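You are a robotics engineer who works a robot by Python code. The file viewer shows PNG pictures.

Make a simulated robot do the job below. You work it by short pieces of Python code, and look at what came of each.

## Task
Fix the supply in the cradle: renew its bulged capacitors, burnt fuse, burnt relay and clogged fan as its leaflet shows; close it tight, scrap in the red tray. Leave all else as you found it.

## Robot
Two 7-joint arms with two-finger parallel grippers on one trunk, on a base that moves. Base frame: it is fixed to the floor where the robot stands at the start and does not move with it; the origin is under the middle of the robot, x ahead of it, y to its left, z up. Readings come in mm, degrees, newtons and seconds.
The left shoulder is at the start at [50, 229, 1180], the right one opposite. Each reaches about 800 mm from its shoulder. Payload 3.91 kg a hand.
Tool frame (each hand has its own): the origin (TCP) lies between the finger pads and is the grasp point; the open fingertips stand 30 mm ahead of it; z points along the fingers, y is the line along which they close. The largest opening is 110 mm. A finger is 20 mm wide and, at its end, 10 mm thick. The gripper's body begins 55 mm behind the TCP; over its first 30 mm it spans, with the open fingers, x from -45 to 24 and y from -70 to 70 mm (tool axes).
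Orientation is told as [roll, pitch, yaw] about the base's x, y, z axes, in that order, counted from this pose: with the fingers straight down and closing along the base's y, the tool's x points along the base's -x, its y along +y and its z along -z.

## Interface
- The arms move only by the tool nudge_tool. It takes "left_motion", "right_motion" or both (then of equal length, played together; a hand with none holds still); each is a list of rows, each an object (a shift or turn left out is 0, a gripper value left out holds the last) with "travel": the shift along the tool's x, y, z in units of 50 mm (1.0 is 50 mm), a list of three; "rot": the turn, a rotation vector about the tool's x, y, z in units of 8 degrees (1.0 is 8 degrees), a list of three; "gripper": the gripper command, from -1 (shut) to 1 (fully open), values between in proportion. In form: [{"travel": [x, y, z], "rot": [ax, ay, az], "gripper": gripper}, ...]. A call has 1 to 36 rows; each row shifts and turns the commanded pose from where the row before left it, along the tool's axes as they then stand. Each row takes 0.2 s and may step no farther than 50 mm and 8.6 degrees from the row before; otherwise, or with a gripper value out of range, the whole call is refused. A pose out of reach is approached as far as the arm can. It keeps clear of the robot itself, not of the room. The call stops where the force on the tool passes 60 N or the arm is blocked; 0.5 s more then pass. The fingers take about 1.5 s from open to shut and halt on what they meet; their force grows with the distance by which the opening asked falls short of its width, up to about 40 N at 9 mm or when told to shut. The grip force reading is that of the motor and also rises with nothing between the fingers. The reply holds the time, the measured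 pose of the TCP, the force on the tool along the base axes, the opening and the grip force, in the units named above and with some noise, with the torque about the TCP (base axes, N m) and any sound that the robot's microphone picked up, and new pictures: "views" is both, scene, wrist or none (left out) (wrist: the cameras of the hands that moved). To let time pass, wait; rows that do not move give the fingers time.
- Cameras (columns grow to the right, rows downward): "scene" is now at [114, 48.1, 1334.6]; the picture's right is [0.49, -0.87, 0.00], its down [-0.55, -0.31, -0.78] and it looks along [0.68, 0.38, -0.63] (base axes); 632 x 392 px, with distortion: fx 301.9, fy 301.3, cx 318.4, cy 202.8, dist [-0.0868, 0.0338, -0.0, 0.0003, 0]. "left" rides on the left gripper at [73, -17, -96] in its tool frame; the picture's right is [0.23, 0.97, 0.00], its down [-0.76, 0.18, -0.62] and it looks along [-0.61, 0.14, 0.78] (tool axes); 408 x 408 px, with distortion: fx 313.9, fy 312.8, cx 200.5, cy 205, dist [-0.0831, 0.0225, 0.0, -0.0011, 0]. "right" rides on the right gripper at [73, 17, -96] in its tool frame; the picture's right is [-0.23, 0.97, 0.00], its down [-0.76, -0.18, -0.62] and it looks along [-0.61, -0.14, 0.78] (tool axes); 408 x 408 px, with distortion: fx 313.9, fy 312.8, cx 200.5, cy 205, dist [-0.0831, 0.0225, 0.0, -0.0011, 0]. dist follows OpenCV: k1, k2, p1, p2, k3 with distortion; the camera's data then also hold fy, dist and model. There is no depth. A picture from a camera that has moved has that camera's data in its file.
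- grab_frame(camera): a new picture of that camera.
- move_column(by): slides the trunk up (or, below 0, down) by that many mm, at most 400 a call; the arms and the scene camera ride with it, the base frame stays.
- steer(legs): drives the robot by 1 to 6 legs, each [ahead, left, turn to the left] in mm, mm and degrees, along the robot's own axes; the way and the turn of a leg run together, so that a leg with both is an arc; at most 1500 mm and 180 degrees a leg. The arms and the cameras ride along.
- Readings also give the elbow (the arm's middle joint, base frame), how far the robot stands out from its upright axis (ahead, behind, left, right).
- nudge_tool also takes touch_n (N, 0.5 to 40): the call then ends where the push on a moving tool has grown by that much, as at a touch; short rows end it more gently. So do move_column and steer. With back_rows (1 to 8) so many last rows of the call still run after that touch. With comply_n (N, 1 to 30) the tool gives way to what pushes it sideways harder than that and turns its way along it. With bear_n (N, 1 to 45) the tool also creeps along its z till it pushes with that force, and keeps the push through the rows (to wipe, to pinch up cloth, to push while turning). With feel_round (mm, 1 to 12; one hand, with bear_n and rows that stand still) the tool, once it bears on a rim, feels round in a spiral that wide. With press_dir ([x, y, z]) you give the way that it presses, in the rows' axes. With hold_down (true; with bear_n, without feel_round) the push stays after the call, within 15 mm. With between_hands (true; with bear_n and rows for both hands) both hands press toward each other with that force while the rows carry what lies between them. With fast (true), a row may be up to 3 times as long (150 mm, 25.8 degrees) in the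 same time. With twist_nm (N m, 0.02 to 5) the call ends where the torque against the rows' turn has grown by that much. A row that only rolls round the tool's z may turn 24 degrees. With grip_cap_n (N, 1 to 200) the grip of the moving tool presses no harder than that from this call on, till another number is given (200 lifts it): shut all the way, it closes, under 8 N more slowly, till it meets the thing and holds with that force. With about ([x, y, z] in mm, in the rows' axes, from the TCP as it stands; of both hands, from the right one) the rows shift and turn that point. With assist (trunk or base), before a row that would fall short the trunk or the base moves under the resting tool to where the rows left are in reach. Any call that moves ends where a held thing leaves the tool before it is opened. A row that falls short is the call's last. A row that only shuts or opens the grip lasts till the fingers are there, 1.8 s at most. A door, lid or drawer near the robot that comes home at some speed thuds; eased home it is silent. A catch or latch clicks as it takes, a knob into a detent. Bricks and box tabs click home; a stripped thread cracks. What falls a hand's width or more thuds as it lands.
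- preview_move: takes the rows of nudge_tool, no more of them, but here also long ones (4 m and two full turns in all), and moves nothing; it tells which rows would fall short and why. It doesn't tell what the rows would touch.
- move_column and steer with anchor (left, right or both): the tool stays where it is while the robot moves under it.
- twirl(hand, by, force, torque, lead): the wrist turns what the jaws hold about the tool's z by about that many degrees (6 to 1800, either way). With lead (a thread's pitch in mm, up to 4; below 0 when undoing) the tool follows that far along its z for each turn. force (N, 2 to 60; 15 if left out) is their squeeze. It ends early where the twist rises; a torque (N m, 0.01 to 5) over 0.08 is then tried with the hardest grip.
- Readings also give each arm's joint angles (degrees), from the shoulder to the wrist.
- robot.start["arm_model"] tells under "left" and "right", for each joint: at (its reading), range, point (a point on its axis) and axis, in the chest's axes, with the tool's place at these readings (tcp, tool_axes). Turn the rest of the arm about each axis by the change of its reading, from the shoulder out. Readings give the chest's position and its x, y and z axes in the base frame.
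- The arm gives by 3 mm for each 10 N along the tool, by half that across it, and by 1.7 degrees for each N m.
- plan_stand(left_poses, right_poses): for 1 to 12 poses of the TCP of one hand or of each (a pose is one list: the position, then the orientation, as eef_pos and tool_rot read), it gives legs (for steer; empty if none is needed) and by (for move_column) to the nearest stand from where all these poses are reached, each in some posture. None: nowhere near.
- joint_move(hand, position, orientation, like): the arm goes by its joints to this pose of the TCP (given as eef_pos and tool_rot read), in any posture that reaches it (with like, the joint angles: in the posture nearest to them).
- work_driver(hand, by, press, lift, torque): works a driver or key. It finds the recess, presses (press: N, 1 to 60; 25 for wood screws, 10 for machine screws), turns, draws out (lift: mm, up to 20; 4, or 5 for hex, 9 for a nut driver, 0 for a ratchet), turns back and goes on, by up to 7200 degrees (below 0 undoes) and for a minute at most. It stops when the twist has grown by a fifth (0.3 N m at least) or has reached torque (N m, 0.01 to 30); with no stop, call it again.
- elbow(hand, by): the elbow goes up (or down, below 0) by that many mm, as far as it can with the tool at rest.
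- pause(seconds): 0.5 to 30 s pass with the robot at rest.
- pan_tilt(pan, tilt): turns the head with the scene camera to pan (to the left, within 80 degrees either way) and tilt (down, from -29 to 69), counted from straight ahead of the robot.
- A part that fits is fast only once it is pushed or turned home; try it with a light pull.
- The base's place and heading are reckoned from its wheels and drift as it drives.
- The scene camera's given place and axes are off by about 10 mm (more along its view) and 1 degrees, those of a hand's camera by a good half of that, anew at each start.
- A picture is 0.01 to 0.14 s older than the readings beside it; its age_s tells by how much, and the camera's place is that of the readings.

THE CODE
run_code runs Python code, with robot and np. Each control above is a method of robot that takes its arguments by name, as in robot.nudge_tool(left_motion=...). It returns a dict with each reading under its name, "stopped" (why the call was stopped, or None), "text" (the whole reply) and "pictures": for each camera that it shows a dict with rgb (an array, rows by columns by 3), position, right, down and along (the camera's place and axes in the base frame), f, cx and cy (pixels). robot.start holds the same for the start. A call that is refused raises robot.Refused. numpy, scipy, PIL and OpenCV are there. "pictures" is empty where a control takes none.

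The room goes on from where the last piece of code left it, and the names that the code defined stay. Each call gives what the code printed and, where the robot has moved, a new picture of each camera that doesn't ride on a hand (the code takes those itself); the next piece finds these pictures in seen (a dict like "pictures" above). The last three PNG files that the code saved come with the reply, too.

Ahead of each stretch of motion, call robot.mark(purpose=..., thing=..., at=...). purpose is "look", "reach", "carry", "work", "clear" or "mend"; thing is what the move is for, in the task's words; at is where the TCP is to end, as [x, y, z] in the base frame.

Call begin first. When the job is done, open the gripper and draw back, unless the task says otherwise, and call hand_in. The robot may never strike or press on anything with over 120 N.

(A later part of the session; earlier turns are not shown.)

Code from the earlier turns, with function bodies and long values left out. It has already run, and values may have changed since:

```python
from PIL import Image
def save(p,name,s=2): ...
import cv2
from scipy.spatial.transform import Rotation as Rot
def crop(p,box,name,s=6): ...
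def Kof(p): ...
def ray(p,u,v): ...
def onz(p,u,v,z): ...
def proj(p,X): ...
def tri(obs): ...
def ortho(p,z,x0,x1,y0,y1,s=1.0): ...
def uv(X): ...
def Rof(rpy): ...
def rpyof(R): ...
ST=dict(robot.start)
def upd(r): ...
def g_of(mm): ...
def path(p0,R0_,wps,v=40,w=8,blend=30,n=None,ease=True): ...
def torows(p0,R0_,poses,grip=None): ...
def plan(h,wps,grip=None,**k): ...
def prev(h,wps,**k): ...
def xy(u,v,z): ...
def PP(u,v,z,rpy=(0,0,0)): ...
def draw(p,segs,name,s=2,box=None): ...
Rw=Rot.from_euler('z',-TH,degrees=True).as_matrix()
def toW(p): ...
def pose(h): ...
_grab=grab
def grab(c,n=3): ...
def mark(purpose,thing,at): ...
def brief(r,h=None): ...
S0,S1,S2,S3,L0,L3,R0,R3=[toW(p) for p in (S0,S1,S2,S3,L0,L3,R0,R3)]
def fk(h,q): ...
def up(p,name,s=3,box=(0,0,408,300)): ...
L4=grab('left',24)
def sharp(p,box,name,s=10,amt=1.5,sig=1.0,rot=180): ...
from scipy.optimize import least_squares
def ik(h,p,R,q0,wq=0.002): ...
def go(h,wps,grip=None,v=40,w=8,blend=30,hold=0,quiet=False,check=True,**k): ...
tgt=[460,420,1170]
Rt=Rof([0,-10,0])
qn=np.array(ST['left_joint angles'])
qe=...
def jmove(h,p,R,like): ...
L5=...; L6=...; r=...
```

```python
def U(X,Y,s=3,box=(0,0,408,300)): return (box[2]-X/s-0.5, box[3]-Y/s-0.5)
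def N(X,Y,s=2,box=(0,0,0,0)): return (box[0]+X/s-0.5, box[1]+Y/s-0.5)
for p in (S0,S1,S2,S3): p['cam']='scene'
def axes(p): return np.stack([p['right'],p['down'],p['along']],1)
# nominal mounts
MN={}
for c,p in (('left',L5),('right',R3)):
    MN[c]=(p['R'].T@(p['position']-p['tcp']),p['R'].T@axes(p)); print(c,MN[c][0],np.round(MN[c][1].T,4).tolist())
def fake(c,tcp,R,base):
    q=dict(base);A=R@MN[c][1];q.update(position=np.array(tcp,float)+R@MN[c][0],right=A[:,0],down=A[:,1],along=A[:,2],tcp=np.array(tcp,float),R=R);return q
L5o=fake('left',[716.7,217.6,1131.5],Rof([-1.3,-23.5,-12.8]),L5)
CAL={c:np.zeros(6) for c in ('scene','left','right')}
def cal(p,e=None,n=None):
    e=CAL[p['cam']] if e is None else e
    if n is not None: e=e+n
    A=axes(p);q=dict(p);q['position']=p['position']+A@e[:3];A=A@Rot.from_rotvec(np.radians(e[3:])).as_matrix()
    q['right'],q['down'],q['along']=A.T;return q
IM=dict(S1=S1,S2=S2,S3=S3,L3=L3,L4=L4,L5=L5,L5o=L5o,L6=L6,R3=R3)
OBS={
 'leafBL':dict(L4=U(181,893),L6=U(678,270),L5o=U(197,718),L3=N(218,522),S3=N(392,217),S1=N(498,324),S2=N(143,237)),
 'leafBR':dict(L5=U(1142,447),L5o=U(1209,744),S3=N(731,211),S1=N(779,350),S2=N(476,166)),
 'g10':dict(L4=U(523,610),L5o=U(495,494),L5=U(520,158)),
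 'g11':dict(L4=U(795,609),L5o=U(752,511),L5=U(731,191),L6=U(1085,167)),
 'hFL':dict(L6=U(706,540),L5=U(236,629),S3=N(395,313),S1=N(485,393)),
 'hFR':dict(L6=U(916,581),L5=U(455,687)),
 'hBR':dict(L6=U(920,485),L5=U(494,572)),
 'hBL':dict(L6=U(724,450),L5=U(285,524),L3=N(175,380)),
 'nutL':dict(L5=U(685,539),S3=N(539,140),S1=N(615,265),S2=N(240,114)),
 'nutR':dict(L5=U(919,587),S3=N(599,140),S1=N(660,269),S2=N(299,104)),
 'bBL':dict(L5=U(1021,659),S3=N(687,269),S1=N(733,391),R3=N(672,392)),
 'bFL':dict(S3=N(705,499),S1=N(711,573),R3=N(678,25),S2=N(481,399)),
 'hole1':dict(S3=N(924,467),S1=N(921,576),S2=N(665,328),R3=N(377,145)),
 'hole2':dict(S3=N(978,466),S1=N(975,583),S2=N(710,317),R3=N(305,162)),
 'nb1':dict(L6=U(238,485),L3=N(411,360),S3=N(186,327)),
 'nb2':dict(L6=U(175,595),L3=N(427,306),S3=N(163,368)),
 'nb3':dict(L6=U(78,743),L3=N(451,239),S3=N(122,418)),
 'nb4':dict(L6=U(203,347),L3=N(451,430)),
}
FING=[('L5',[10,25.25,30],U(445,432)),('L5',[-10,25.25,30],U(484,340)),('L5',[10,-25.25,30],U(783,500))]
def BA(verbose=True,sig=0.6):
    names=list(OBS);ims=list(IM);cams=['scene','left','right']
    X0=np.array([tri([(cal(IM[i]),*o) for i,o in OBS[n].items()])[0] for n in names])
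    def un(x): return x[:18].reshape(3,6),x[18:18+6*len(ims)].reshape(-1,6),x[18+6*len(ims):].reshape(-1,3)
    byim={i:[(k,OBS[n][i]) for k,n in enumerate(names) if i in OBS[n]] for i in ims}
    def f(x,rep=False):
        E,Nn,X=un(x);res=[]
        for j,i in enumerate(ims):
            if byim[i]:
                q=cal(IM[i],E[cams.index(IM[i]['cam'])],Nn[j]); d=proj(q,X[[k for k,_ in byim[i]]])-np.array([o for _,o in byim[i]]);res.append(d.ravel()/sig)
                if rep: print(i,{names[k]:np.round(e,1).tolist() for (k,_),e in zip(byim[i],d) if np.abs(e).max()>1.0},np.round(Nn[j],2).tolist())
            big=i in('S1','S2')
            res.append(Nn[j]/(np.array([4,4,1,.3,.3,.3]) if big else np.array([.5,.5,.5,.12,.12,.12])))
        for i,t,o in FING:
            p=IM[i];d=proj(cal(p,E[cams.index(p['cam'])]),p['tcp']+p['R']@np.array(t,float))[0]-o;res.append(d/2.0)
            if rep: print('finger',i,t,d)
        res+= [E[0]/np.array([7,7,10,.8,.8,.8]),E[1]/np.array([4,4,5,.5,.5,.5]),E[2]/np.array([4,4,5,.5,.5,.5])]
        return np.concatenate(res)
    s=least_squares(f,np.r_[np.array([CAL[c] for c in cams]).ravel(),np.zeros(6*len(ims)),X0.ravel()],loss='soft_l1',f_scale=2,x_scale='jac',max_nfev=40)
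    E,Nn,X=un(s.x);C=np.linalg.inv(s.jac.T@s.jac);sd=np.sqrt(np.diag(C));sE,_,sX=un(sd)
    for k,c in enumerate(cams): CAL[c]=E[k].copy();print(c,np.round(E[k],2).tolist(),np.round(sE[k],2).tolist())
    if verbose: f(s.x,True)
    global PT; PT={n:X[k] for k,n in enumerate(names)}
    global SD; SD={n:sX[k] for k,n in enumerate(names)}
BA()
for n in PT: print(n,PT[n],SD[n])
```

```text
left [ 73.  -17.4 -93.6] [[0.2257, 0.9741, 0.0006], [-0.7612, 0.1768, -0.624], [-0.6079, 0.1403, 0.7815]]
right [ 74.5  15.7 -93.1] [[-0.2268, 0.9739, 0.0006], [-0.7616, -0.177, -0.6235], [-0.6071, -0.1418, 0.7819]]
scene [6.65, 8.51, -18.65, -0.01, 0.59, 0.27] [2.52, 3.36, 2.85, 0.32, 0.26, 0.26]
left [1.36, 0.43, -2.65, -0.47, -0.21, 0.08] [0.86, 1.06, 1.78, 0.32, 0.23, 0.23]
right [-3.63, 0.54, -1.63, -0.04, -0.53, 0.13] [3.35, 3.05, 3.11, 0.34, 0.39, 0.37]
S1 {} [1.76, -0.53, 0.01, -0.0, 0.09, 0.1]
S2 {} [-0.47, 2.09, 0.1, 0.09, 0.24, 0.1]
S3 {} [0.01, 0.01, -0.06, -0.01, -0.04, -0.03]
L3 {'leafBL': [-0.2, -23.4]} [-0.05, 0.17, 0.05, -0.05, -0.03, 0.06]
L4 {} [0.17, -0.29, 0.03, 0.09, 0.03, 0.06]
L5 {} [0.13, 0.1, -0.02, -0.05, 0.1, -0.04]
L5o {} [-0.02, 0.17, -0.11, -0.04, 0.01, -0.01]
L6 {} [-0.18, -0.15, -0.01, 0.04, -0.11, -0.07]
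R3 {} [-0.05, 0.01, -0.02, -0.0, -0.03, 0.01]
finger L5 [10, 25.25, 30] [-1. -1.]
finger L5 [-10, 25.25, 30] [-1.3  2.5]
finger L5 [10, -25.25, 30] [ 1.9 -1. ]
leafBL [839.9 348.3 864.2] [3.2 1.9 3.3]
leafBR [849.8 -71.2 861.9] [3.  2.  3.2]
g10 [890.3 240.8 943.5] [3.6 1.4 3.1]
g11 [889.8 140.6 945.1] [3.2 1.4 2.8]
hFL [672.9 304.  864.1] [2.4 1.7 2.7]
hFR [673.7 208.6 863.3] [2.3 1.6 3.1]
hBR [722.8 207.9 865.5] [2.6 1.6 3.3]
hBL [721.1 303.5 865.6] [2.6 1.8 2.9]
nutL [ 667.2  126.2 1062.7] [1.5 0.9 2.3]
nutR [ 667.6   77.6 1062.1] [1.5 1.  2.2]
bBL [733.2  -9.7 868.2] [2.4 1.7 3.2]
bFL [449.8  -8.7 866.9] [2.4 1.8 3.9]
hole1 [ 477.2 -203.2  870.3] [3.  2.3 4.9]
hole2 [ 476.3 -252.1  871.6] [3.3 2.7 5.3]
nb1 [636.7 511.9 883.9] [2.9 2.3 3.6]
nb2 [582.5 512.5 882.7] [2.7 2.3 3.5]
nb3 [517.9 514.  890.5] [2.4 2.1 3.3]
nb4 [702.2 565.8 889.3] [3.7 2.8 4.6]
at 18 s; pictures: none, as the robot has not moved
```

```python
for n in ('L3','L4','L6','L5','R3'):
    p=IM[n]; print(n,p['R'].T@(p['position']-p['tcp']),np.round(np.degrees(Rot.from_matrix(MN[p['cam']][1].T@p['R'].T@axes(p)).as_rotvec()),2).tolist())
for i in range(4):
    r=robot.grab_frame(camera='left');print(r['text'],r['taken'],Rw@r['pictures']['left']['position'],r['pictures']['left']['along'].tolist())
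print(fk('left',ST['left_joint angles'])[0],pose('left')[0])
del OBS['leafBL']['L3']
up(L5,'a.png',8,(60,40,240,160))
```

```text
L3 [ 72.3 -17.  -96. ] [0.16, 0.01, -0.11]
L4 [ 74.4 -19.5 -93.9] [0.08, 0.04, 0.03]
L6 [ 74.4 -18.2 -96.1] [-0.09, 0.15, -0.15]
L5 [ 73.  -17.4 -93.6] [-0.0, -0.0, -0.0]
R3 [ 74.5  15.7 -93.1] [0.0, -0.0, 0.0]
taken  [ 585.6  119.8 1245.6] [0.5333, 0.3264, -0.7804]
taken  [ 585.6  119.8 1245.6] [0.5333, 0.3264, -0.7804]
taken  [ 585.6  119.8 1245.6] [0.5333, 0.3264, -0.7804]
taken  [ 585.6  119.8 1245.6] [0.5333, 0.3264, -0.7804]
[ 658.6  138.7 1150.5] [ 658.8  137.4 1152.1]
at 18 s; pictures: a.png
```

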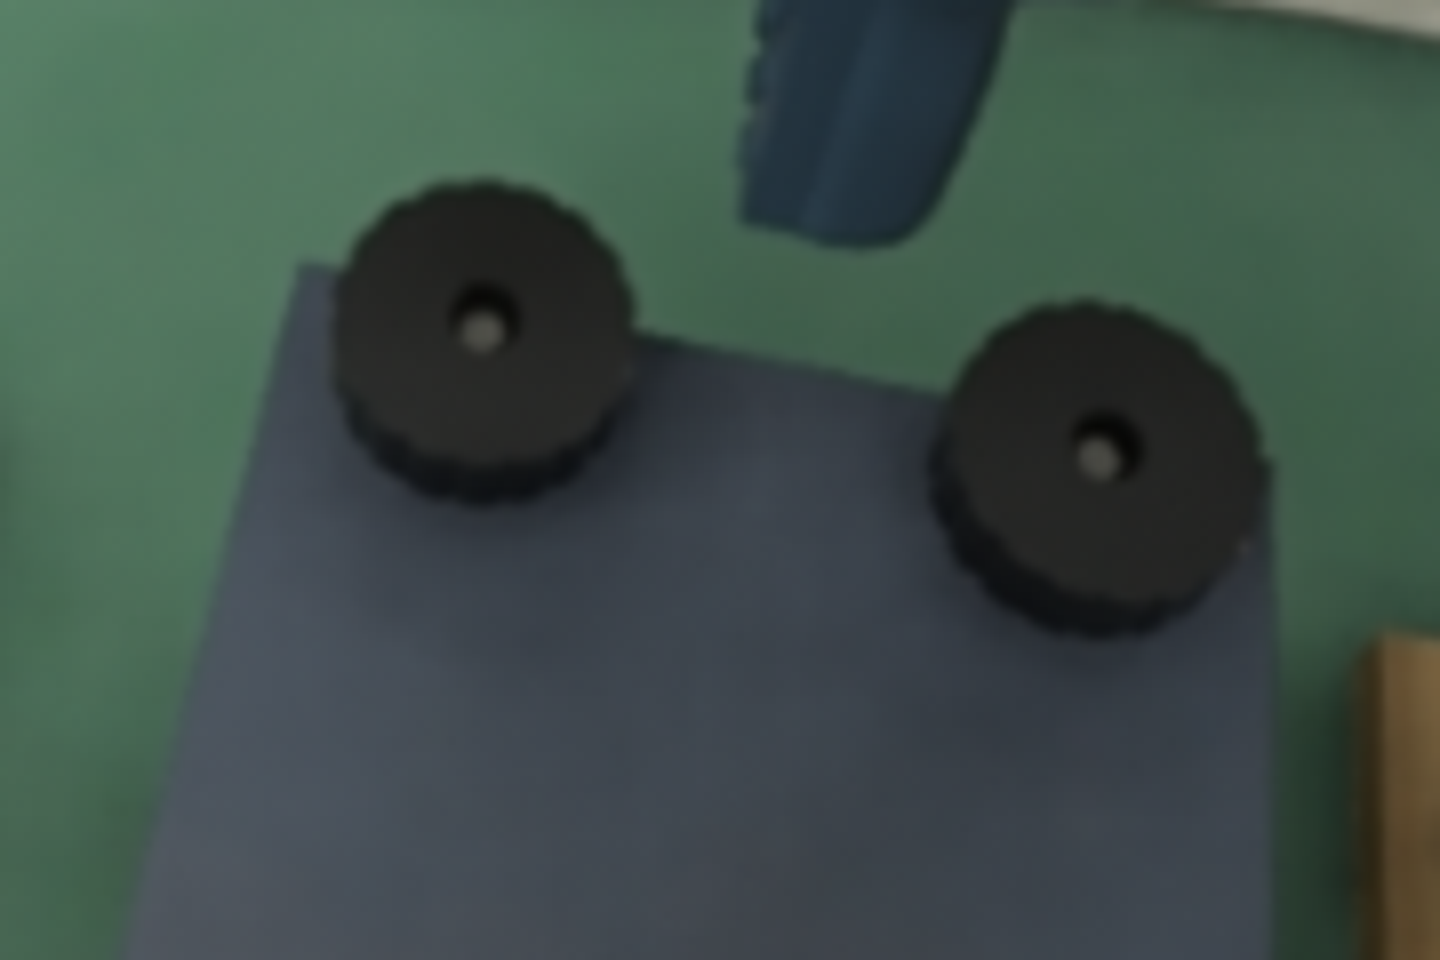

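```python
MN['left']=(np.array([73,-17,-96.]),MN['left'][1]);MN['right']=(np.array([73,17,-96.]),MN['right'][1])
# exact nominal axes: camera looks toward the TCP
for c,sg in (('left',1),('right',-1)):
    A=np.mean([IM[n]['R'].T@axes(IM[n]) for n in (('L3','L4','L5','L6') if c=='left' else ('R3',))],0)
    u_,_,vt=np.linalg.svd(A);A=u_@vt; print(np.round(A.T,4).tolist()); MN[c]=(MN[c][0],A)
AL=MN['left'][1]; M=np.diag([1,-1,1.]); AR=M@AL@np.diag([-1,1,1.]); print(np.round(AR.T,4).tolist())
def tcp_of(p):
    c=p['cam'];A=axes(p);u_,_,vt=np.linalg.svd(A@MN[c][1].T);R=u_@vt
    return p['position']-R@MN[c][0],R
def grab(c,n=3):
    p=toW(_grab(c,n)); p['cam']=c
    if c!='scene': p['tcp'],p['R']=tcp_of(p); p['open']=ST[c+'_opening']
    return p
def pose(h):
    p=grab(h,1);return p['tcp'],p['R']
for n in IM:
    if IM[n]['cam']!='scene': IM[n]['tcp'],IM[n]['R']=tcp_of(IM[n])
OBS['nutL']['L5']=U(484,317,8,(60,40,240,160));OBS['nutR']['L5']=U(1107,447,8,(60,40,240,160))
FING[2]=('L5',[10,-25.25,30],U(741,219,8,(60,40,240,160)))
BA(False); print(PT['nutL'],PT['nutR'])
tgt=[PT['nutL'][0],PT['nutL'][1],1102]
mark('reach','left thumb nut of the cover',[tgt[0],tgt[1],1084])
r=go('left',[(tgt,Rof([0,0,0]))],grip=36,v=20)
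L7=grab('left',8); up(L7,'a.png',6,(80,80,300,240))
```

```text
[[0.227, 0.9739, 0.0006], [-0.7613, 0.1779, -0.6235], [-0.6073, 0.1411, 0.7818]]
[[-0.2268, 0.9739, 0.0006], [-0.7616, -0.177, -0.6235], [-0.6071, -0.1418, 0.7818]]
[[-0.227, 0.9739, -0.0006], [-0.7613, -0.1779, -0.6235], [-0.6073, -0.1411, 0.7818]]
scene [6.68, 8.57, -17.87, -0.0, 0.65, 0.26] [2.57, 3.38, 2.88, 0.32, 0.26, 0.26]
left [0.88, -0.98, -2.35, -0.61, -0.25, 0.01] [0.89, 1.08, 1.81, 0.32, 0.23, 0.23]
right [-3.75, 0.5, -1.21, -0.05, -0.58, 0.13] [3.39, 3.05, 3.12, 0.34, 0.39, 0.37]
[ 666.7  125.3 1062.5] [ 666.9   77.1 1062.1]
t 19.2 stopped: None chest z 1179.4
  left [ 668.2  125.5 1103.3] [ 0.  -0.1  0.1] F [ 0.3 -0.1  0.1] T [-0.06, -0.01, 0.0] open 35.6 ff 0.1 q [102.0, 15.1, -88.1, 66.8, 98.7, -99.1, 52.7]
  > left joints allow a turn about the tool's z of: [220.0, -120.0]
at 19 s; pictures: scene, a.png
```

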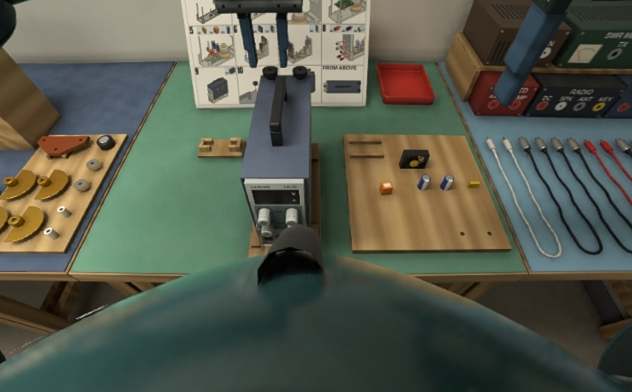

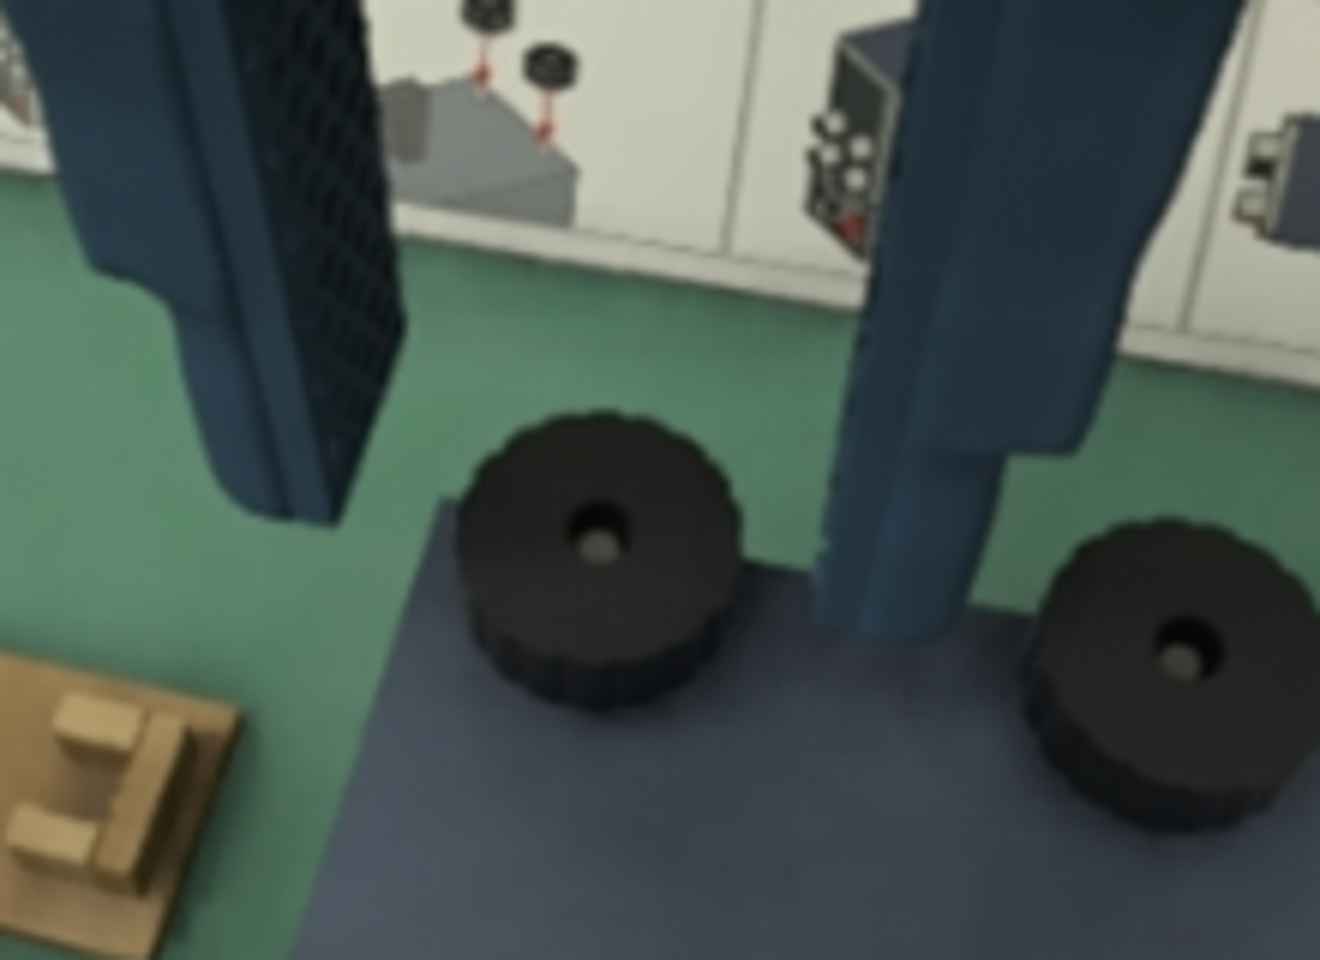

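```python
B=(80,80,300,240)
IM['L7']=L7
OBS['nutL']['L7']=U(599,529,6,B);OBS['nutR']['L7']=U(1189,647,6,B)
OBS['hBR']['L7']=U(241,709,6,B)
OBS['covBL']=dict(L5=U(300,263,8,(60,40,240,160)),L7=U(442,496,6,B))
FING+=[('L7',[10,17.8,30],U(336,527,6,B)),('L7',[-10,17.8,30],U(408,328,6,B)),('L7',[10,-17.8,30],U(815,625,6,B))]
BA(True)
for n in ('nutL','nutR','covBL'): print(n,PT[n],SD[n])
def circ(c,r,n=40): a=np.linspace(0,2*np.pi,n); return np.array(c,float)+r*np.stack([np.cos(a),np.sin(a),0*a],1)
def over(p,polys,name,s=6,box=(0,0,408,300),gain=1.0,rot=True,gam=1.0):
    q=cal(p);im=Image.fromarray(np.clip(255*(p['rgb']*gain/255.)**gam,0,255).astype(np.uint8)).crop(box);im=np.array(im.resize((im.width*s,im.height*s),Image.BICUBIC))
    for k,pl in enumerate(polys):
        col=[(255,0,255),(0,255,255),(255,255,0),(0,255,0),(255,128,0)][k%5]
        x=(proj(q,pl)-np.array(box[:2])+0.5)*s-0.5
        if len(x)==1: cv2.circle(im,tuple(int(a) for a in x[0]*16),40,col,1,cv2.LINE_AA,4)
        else: cv2.polylines(im,[np.int32(x*16)],False,col,1,cv2.LINE_AA,4)
    im=Image.fromarray(im); (im.rotate(180) if rot and p['cam']!='scene' else im).save(name)
n=PT['nutL'];m=PT['nutR']
over(L7,[circ(n,12),circ(n-[0,0,10],12),circ(m,12),circ(m-[0,0,10],12)],'a.png',6,B,gam=0.6)
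```

```text
scene [5.9, 8.13, -16.45, 0.08, 0.71, 0.25] [2.46, 3.3, 2.75, 0.32, 0.26, 0.26]
left [1.04, -1.98, -0.86, -0.88, -0.27, 0.04] [0.74, 0.95, 1.56, 0.32, 0.23, 0.22]
right [-3.31, 1.0, -0.23, -0.13, -0.58, 0.17] [3.3, 3.06, 3.05, 0.34, 0.39, 0.37]
S1 {} [1.77, -0.24, 0.11, -0.04, 0.1, 0.06]
S2 {} [-1.27, 2.23, -0.01, 0.12, 0.22, 0.12]
S3 {} [0.02, 0.01, -0.06, -0.01, -0.04, -0.02]
L3 {} [-0.03, 0.13, -0.01, -0.07, -0.02, -0.0]
L4 {} [0.21, -0.26, -0.02, 0.09, 0.05, 0.05]
L5 {} [-0.04, 0.65, 0.09, -0.08, 0.07, -0.06]
L5o {} [-0.02, 0.21, -0.11, -0.06, 0.02, -0.02]
L6 {} [-0.22, -0.06, 0.09, 0.03, -0.15, -0.0]
R3 {} [-0.05, 0.02, -0.0, -0.01, -0.03, 0.01]
L7 {} [0.13, -0.67, -0.12, 0.05, 0.01, 0.02]
finger L5 [10, 25.25, 30] [-0.8 -1.2]
finger L5 [-10, 25.25, 30] [-1.2  2.2]
finger L5 [10, -25.25, 30] [ 1.6 -0.6]
finger L7 [10, 17.8, 30] [-0.6 -0.6]
finger L7 [-10, 17.8, 30] [-0.9  0.8]
finger L7 [10, -17.8, 30] [ 1.7 -0.4]
nutL [ 667.9  125.5 1062.5] [1.3 0.6 2.1]
nutR [ 668.1   77.5 1062. ] [1.3 0.8 2.1]
covBL [ 674.8  141.7 1050.3] [2.6 1.  4.8]
at 19 s; pictures: a.png
```

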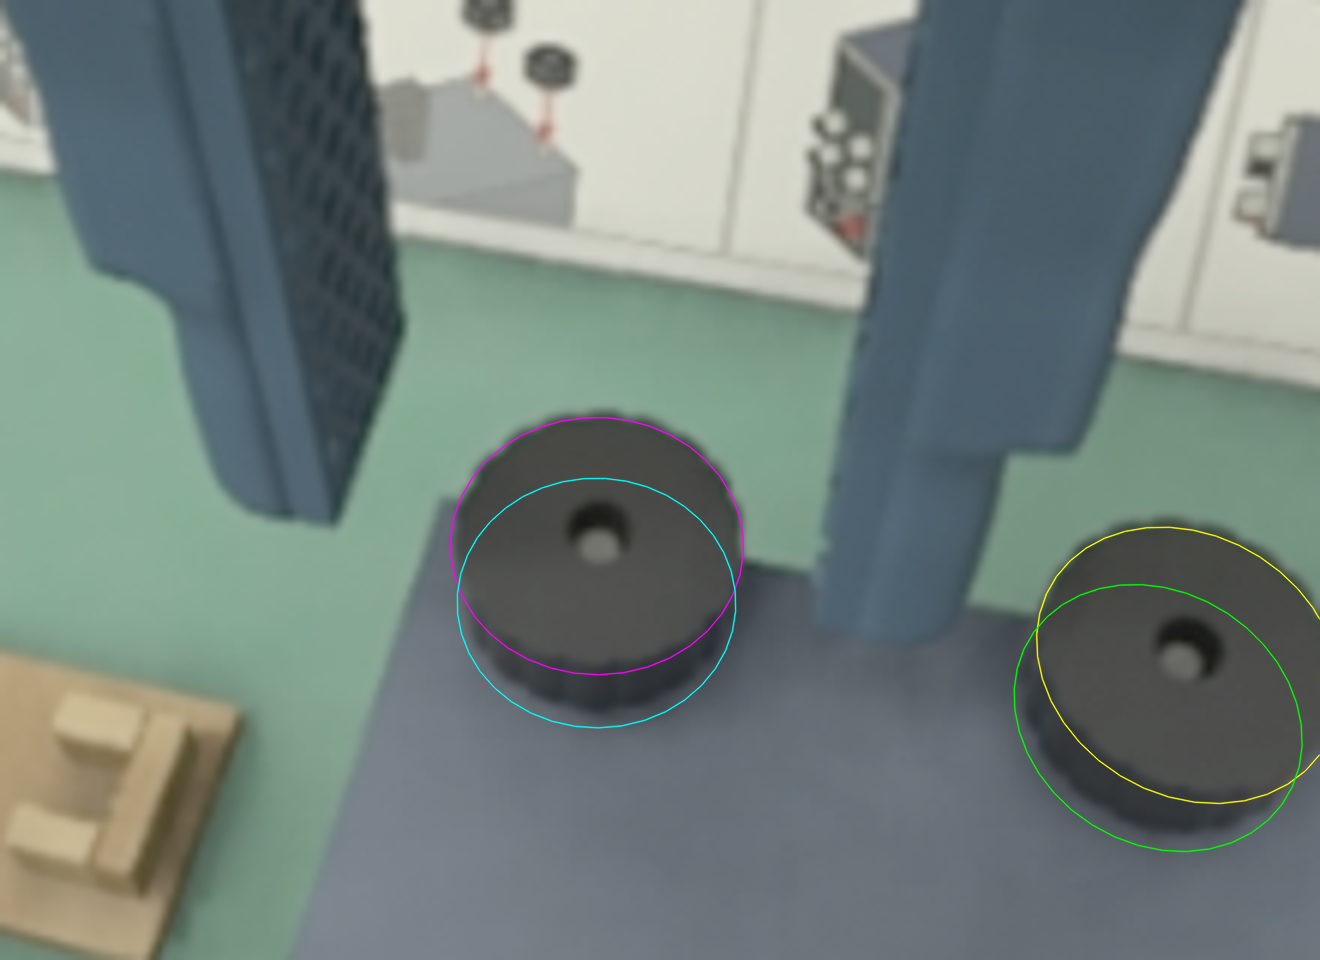

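```python
def touch(h,d,step=2.0,touch_n=3,back=0,grip=None,**k):
    p,R=pose(h);d=np.array(d,float);L=np.linalg.norm(d);n=int(np.ceil(L/step))
    rows=[dict(travel=[float(x) for x in R.T@d/n/50]) for i in range(n)]
    if grip is not None: rows[0]['gripper']=g_of(grip)
    if back:
        rows.append(dict(travel=[float(x) for x in -R.T@d/L*back/50]));k['back_rows']=1
    r=upd(robot.nudge_tool(**{h+'_motion':rows},touch_n=touch_n,**k));brief(r,h);return r
r=touch('left',[0,0,-25],step=2.5,touch_n=3,back=2)
L8=grab('left',8); print(L8['tcp']); over(L8,[circ(n,12),circ(n-[0,0,10],12)],'a.png',6,B,gam=0.6)
```

```text
t 21.8 stopped: stopped in row 11 (left hand): the force on the tool changed by as much as was asked; the commanded pose now lies on the row's line, as far along as the tool got chest z 1179.4
  left [ 668.2  126.3 1081.9] [ 0.1 -0.1  0.2] F [-0.5 -0.6 -0.6] T [-0.01, 0.0, -0.01] open 35.6 ff 0.1 q [99.8, 15.7, -88.5, 68.3, 97.2, -97.3, 53.3]
  > left joints allow a turn about the tool's z of: [220.0, -120.0]
  > stopped in row 11 (left hand): the force on the tool changed by as much as was asked; the commanded pose now lies on the row's line, as far along as the tool got
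[ 668.2  126.3 1081.9]
at 22 s; pictures: scene, a.png
```

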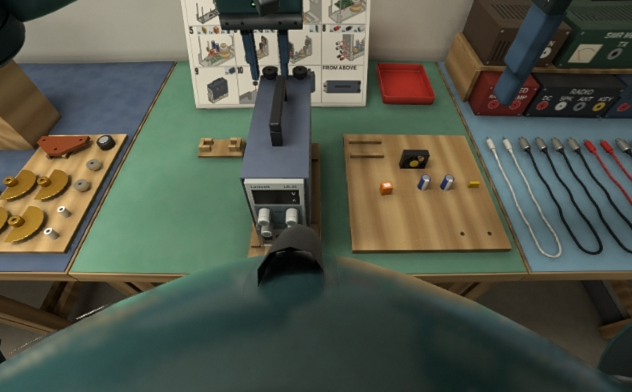

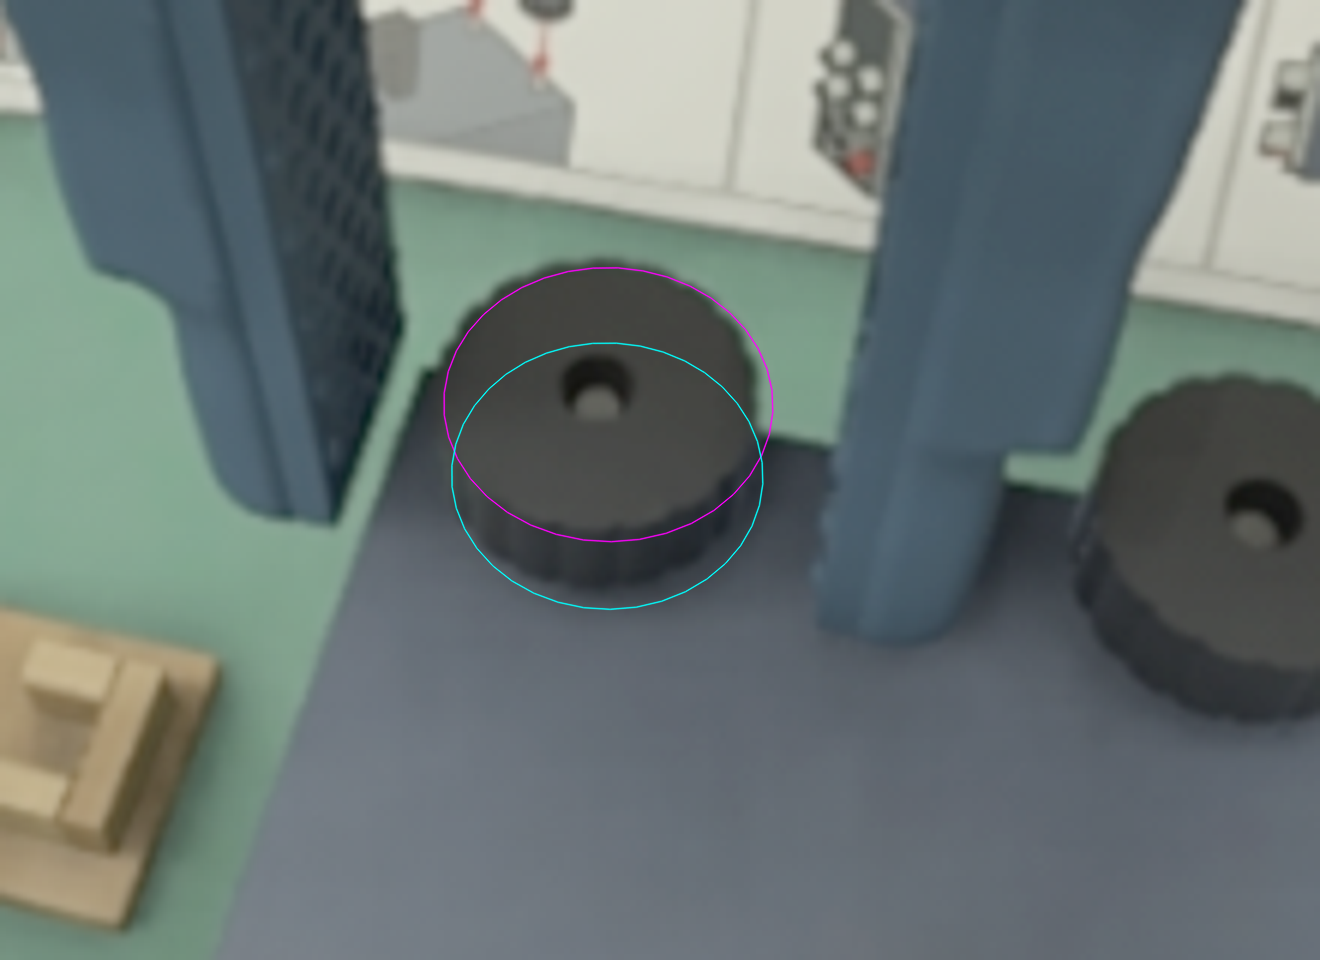

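```python
def intool(p,u,v,zt):
    q=cal(p);d=p['R'].T@ray(q,u,v);o=p['R'].T@(q['position']-p['tcp']);return o+d*(zt-o[2])/d[2]
for zt in (18,19,20,21,22): print(intool(L8,*U(597,384,6,B),zt), np.linalg.norm(intool(L8,*U(437,385,6,B),zt)-intool(L8,*U(757,400,6,B),zt)))
print([intool(L8,*U(*x,6,B),30) for x in [(336,527),(408,328),(815,625)]])
def three(h): return np.array([Rw@np.array(ST[h+'_eef_pos']),pose(h)[0],fk(h,ST[h+'_joint angles'])[0]])
print(three('left'))
IM['L8']=L8;OBS['nutL']['L8']=U(597,384,6,B);OBS['nutR']['L8']=U(1264,513,6,B);OBS['hBR']['L8']=U(221,661,6,B);OBS['hFR']['L8']=U(126,930,6,B);OBS['covBL']['L8']=U(424,371,6,B)
BA(True)
for k in ('nutL','nutR','covBL'): print(k,PT[k],SD[k])
```

```text
[ 0.4  0.  18. ] 23.144592331708214
[-0.3  0.2 19. ] 23.348619061381424
[-0.9  0.3 20. ] 23.552645791054637
[-1.6  0.5 21. ] 23.756672520727847
[-2.3  0.6 22. ] 23.96069925040106
[array([ 9.7, 18.2, 30. ]), array([-9.4, 18.1, 30. ]), array([  9.7, -18.5,  30. ])]
[[ 666.8  126.5 1082.6]
 [ 668.2  126.3 1081.9]
 [ 667.1  127.5 1082.4]]
scene [5.39, 7.3, -16.06, 0.08, 0.69, 0.28] [2.43, 3.21, 2.7, 0.32, 0.25, 0.26]
left [0.91, -2.49, -0.77, -1.07, -0.23, 0.13] [0.72, 0.89, 1.51, 0.3, 0.22, 0.22]
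right [-2.71, 1.32, -0.05, -0.14, -0.53, 0.21] [3.19, 3.06, 3.03, 0.34, 0.38, 0.37]
S1 {} [1.87, -0.37, 0.22, -0.05, 0.11, 0.07]
S2 {} [-1.66, 2.36, -0.07, 0.11, 0.22, 0.12]
S3 {} [0.02, 0.0, -0.07, -0.01, -0.04, -0.02]
L3 {} [-0.04, 0.12, -0.01, -0.07, -0.03, -0.01]
L4 {} [0.23, -0.23, -0.04, 0.09, 0.06, 0.06]
L5 {} [0.06, 0.79, 0.1, -0.06, 0.09, -0.09]
L5o {} [0.0, 0.23, -0.13, -0.06, 0.02, -0.02]
L6 {} [-0.21, -0.05, 0.09, 0.02, -0.15, 0.0]
R3 {} [-0.04, 0.02, -0.0, -0.01, -0.03, 0.01]
L7 {} [0.27, -0.43, -0.07, 0.04, 0.04, 0.01]
L8 {} [-0.31, -0.32, -0.03, -0.0, -0.06, 0.03]
finger L5 [10, 25.25, 30] [-0.7 -1.3]
finger L5 [-10, 25.25, 30] [-1.2  2.1]
finger L5 [10, -25.25, 30] [ 1.5 -0.5]
finger L7 [10, 17.8, 30] [-0.5 -0.7]
finger L7 [-10, 17.8, 30] [-0.9  0.7]
finger L7 [10, -17.8, 30] [ 1.6 -0.3]
nutL [ 667.6  125.8 1063.6] [1.3 0.6 2. ]
nutR [ 667.9   78.  1063. ] [1.3 0.7 2. ]
covBL [ 675.7  142.3 1048.9] [1.9 0.8 3.1]
at 22 s; pictures: none, as the robot has not moved
```

```python
mark('work','left thumb nut: undo',[668,126,1086])
r=upd(robot.twirl(hand='left',by=-720,force=25,torque=0.6,lead=-1.0)); brief(r,'left'); print(three('left'))
L9=grab('left',8); over(L9,[],'a.png',6,B,gam=0.6)
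```

```text
t 78.9 stopped: None chest z 1192.5
  left [ 666.9  125.  1082.8] [ 0.1 -0.3  0.6] F [-0.4  0.1 -0.8] T [0.01, 0.01, 0.01] open 35.8 ff 0.1 q [83.7, 12.3, -62.4, 69.5, 73.6, -111.9, 52.9]
  > left_mean force: [-0.21, -0.01, -0.1]
  > right_mean force: [0.04, -0.07, -0.12]
  > fingers rolled: -720.0
  > strokes: 6
[[ 665.9  126.3 1083.2]
 [ 666.9  125.  1082.8]
 [ 667.5  127.1 1085.3]]
at 79 s; pictures: scene, a.png
```

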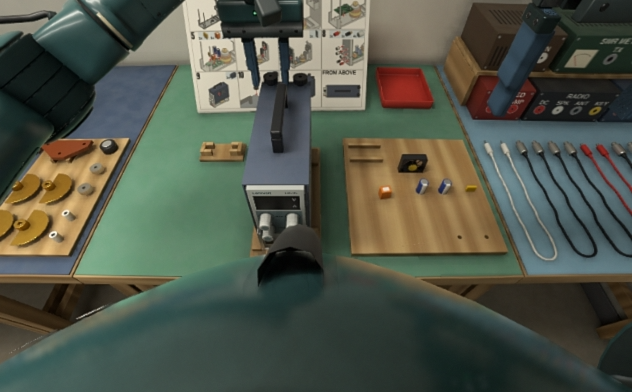

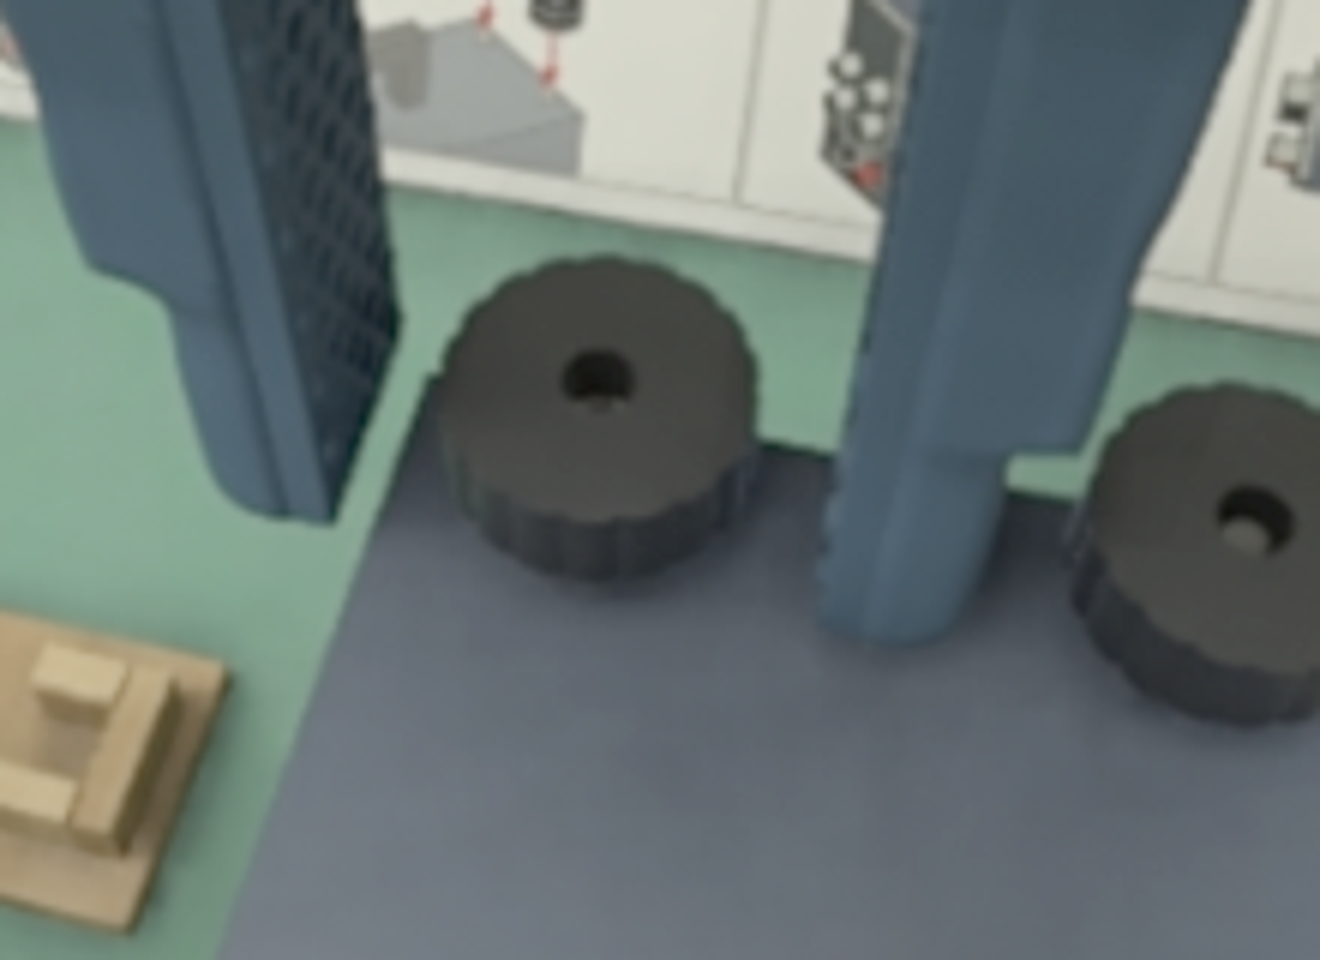

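```python
import time; t0=time.time()
r=upd(robot.twirl(hand='left',by=-1800,force=15,torque=0.6,lead=-1.0)); brief(r,'left'); print(three('left'),time.time()-t0)
L10=grab('left',8); over(L10,[],'a.png',6,B,gam=0.6)
```

```text
t 137.8 stopped: it has come off its thread and is still held chest z 1206.9
  left [ 666.   125.5 1090.1] [ -0.2  -0.6 101.4] F [-0.2  0.3 -0.5] T [-0.01, 0.0, 0.0] open 23.2 ff 11.8 q [82.0, 11.7, -61.1, 69.5, 71.5, -112.6, 153.5]
  > fingers rolled: -820.0
  > strokes: 6
  > stopped: it has come off its thread and is still held
[[ 667.2  126.  1091.5]
 [ 666.   125.5 1090.1]
 [ 666.6  125.9 1091.2]] 34.173195600509644
at 138 s; pictures: scene, a.png
```

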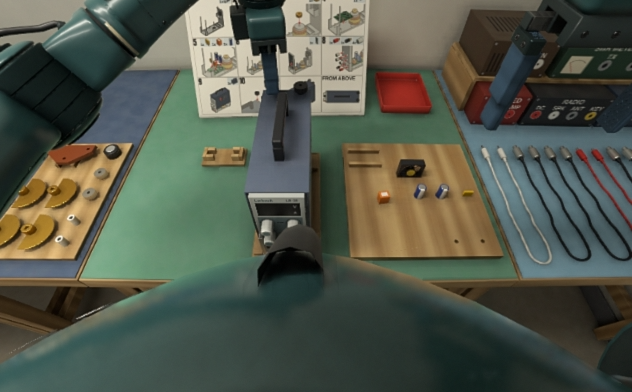

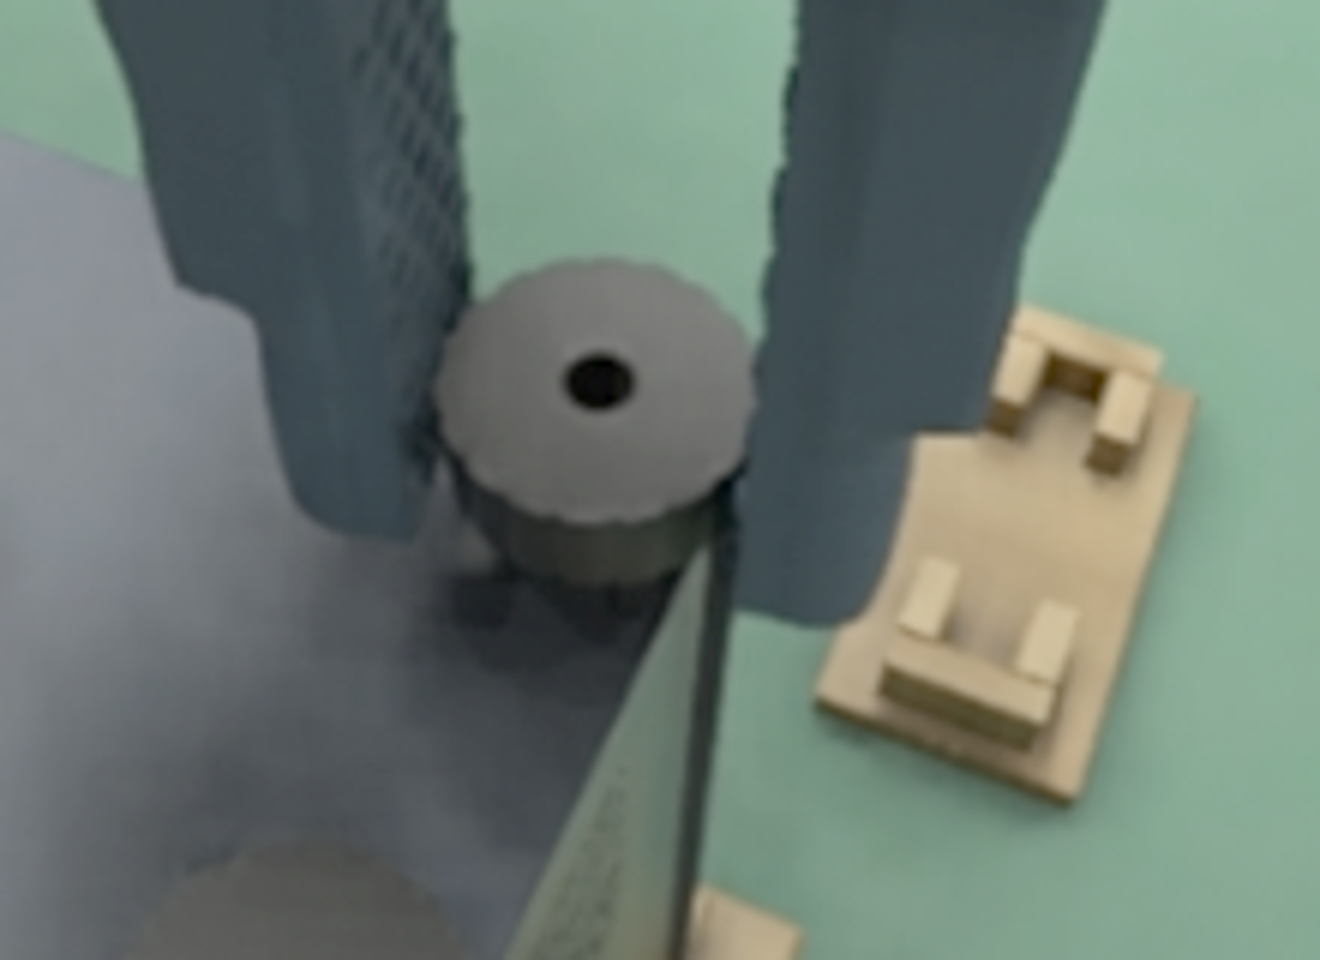

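```python
IM['L10']=L10
OBS['hFR']['L10']=U(816,697,6,B);OBS['hBR']['L10']=U(1076,792,6,B);OBS['hBL']['L10']=U(1198,396,6,B)
STUD={'L':np.array([666.6,125.8])}
p,R=pose('left')
NL=np.array([610,250,0.])
mark('carry','left thumb nut to the bench',[610,250,892])
r=go('left',[(p+[0,0,28],R),([630,245,1105],Rof([0,0,10])),([610,250,1000],Rof([0,0,0])),([610,250,905],Rof([0,0,0]))],blend=35,w=8.4,v=45,grip=0,grip_cap_n=20)
L11=grab('left',6); over(L11,[],'a.png',3,gam=0.8); over(L10,[],'b.png',3,gam=0.8)
```

```text
t 141.7 stopped: None chest z 1194.9
  left [610.1 249.5 905.6] [-0.2 -0.1  0.3] F [-1.  -0.6  0.1] T [0.01, -0.0, -0.02] open 22.9 ff 18.7 q [75.8, 40.9, -87.8, 93.1, 78.9, -83.3, 52.9]
  > left joints allow a turn about the tool's z of: [220.0, -120.0]
at 142 s; pictures: scene, a.png, b.png
```

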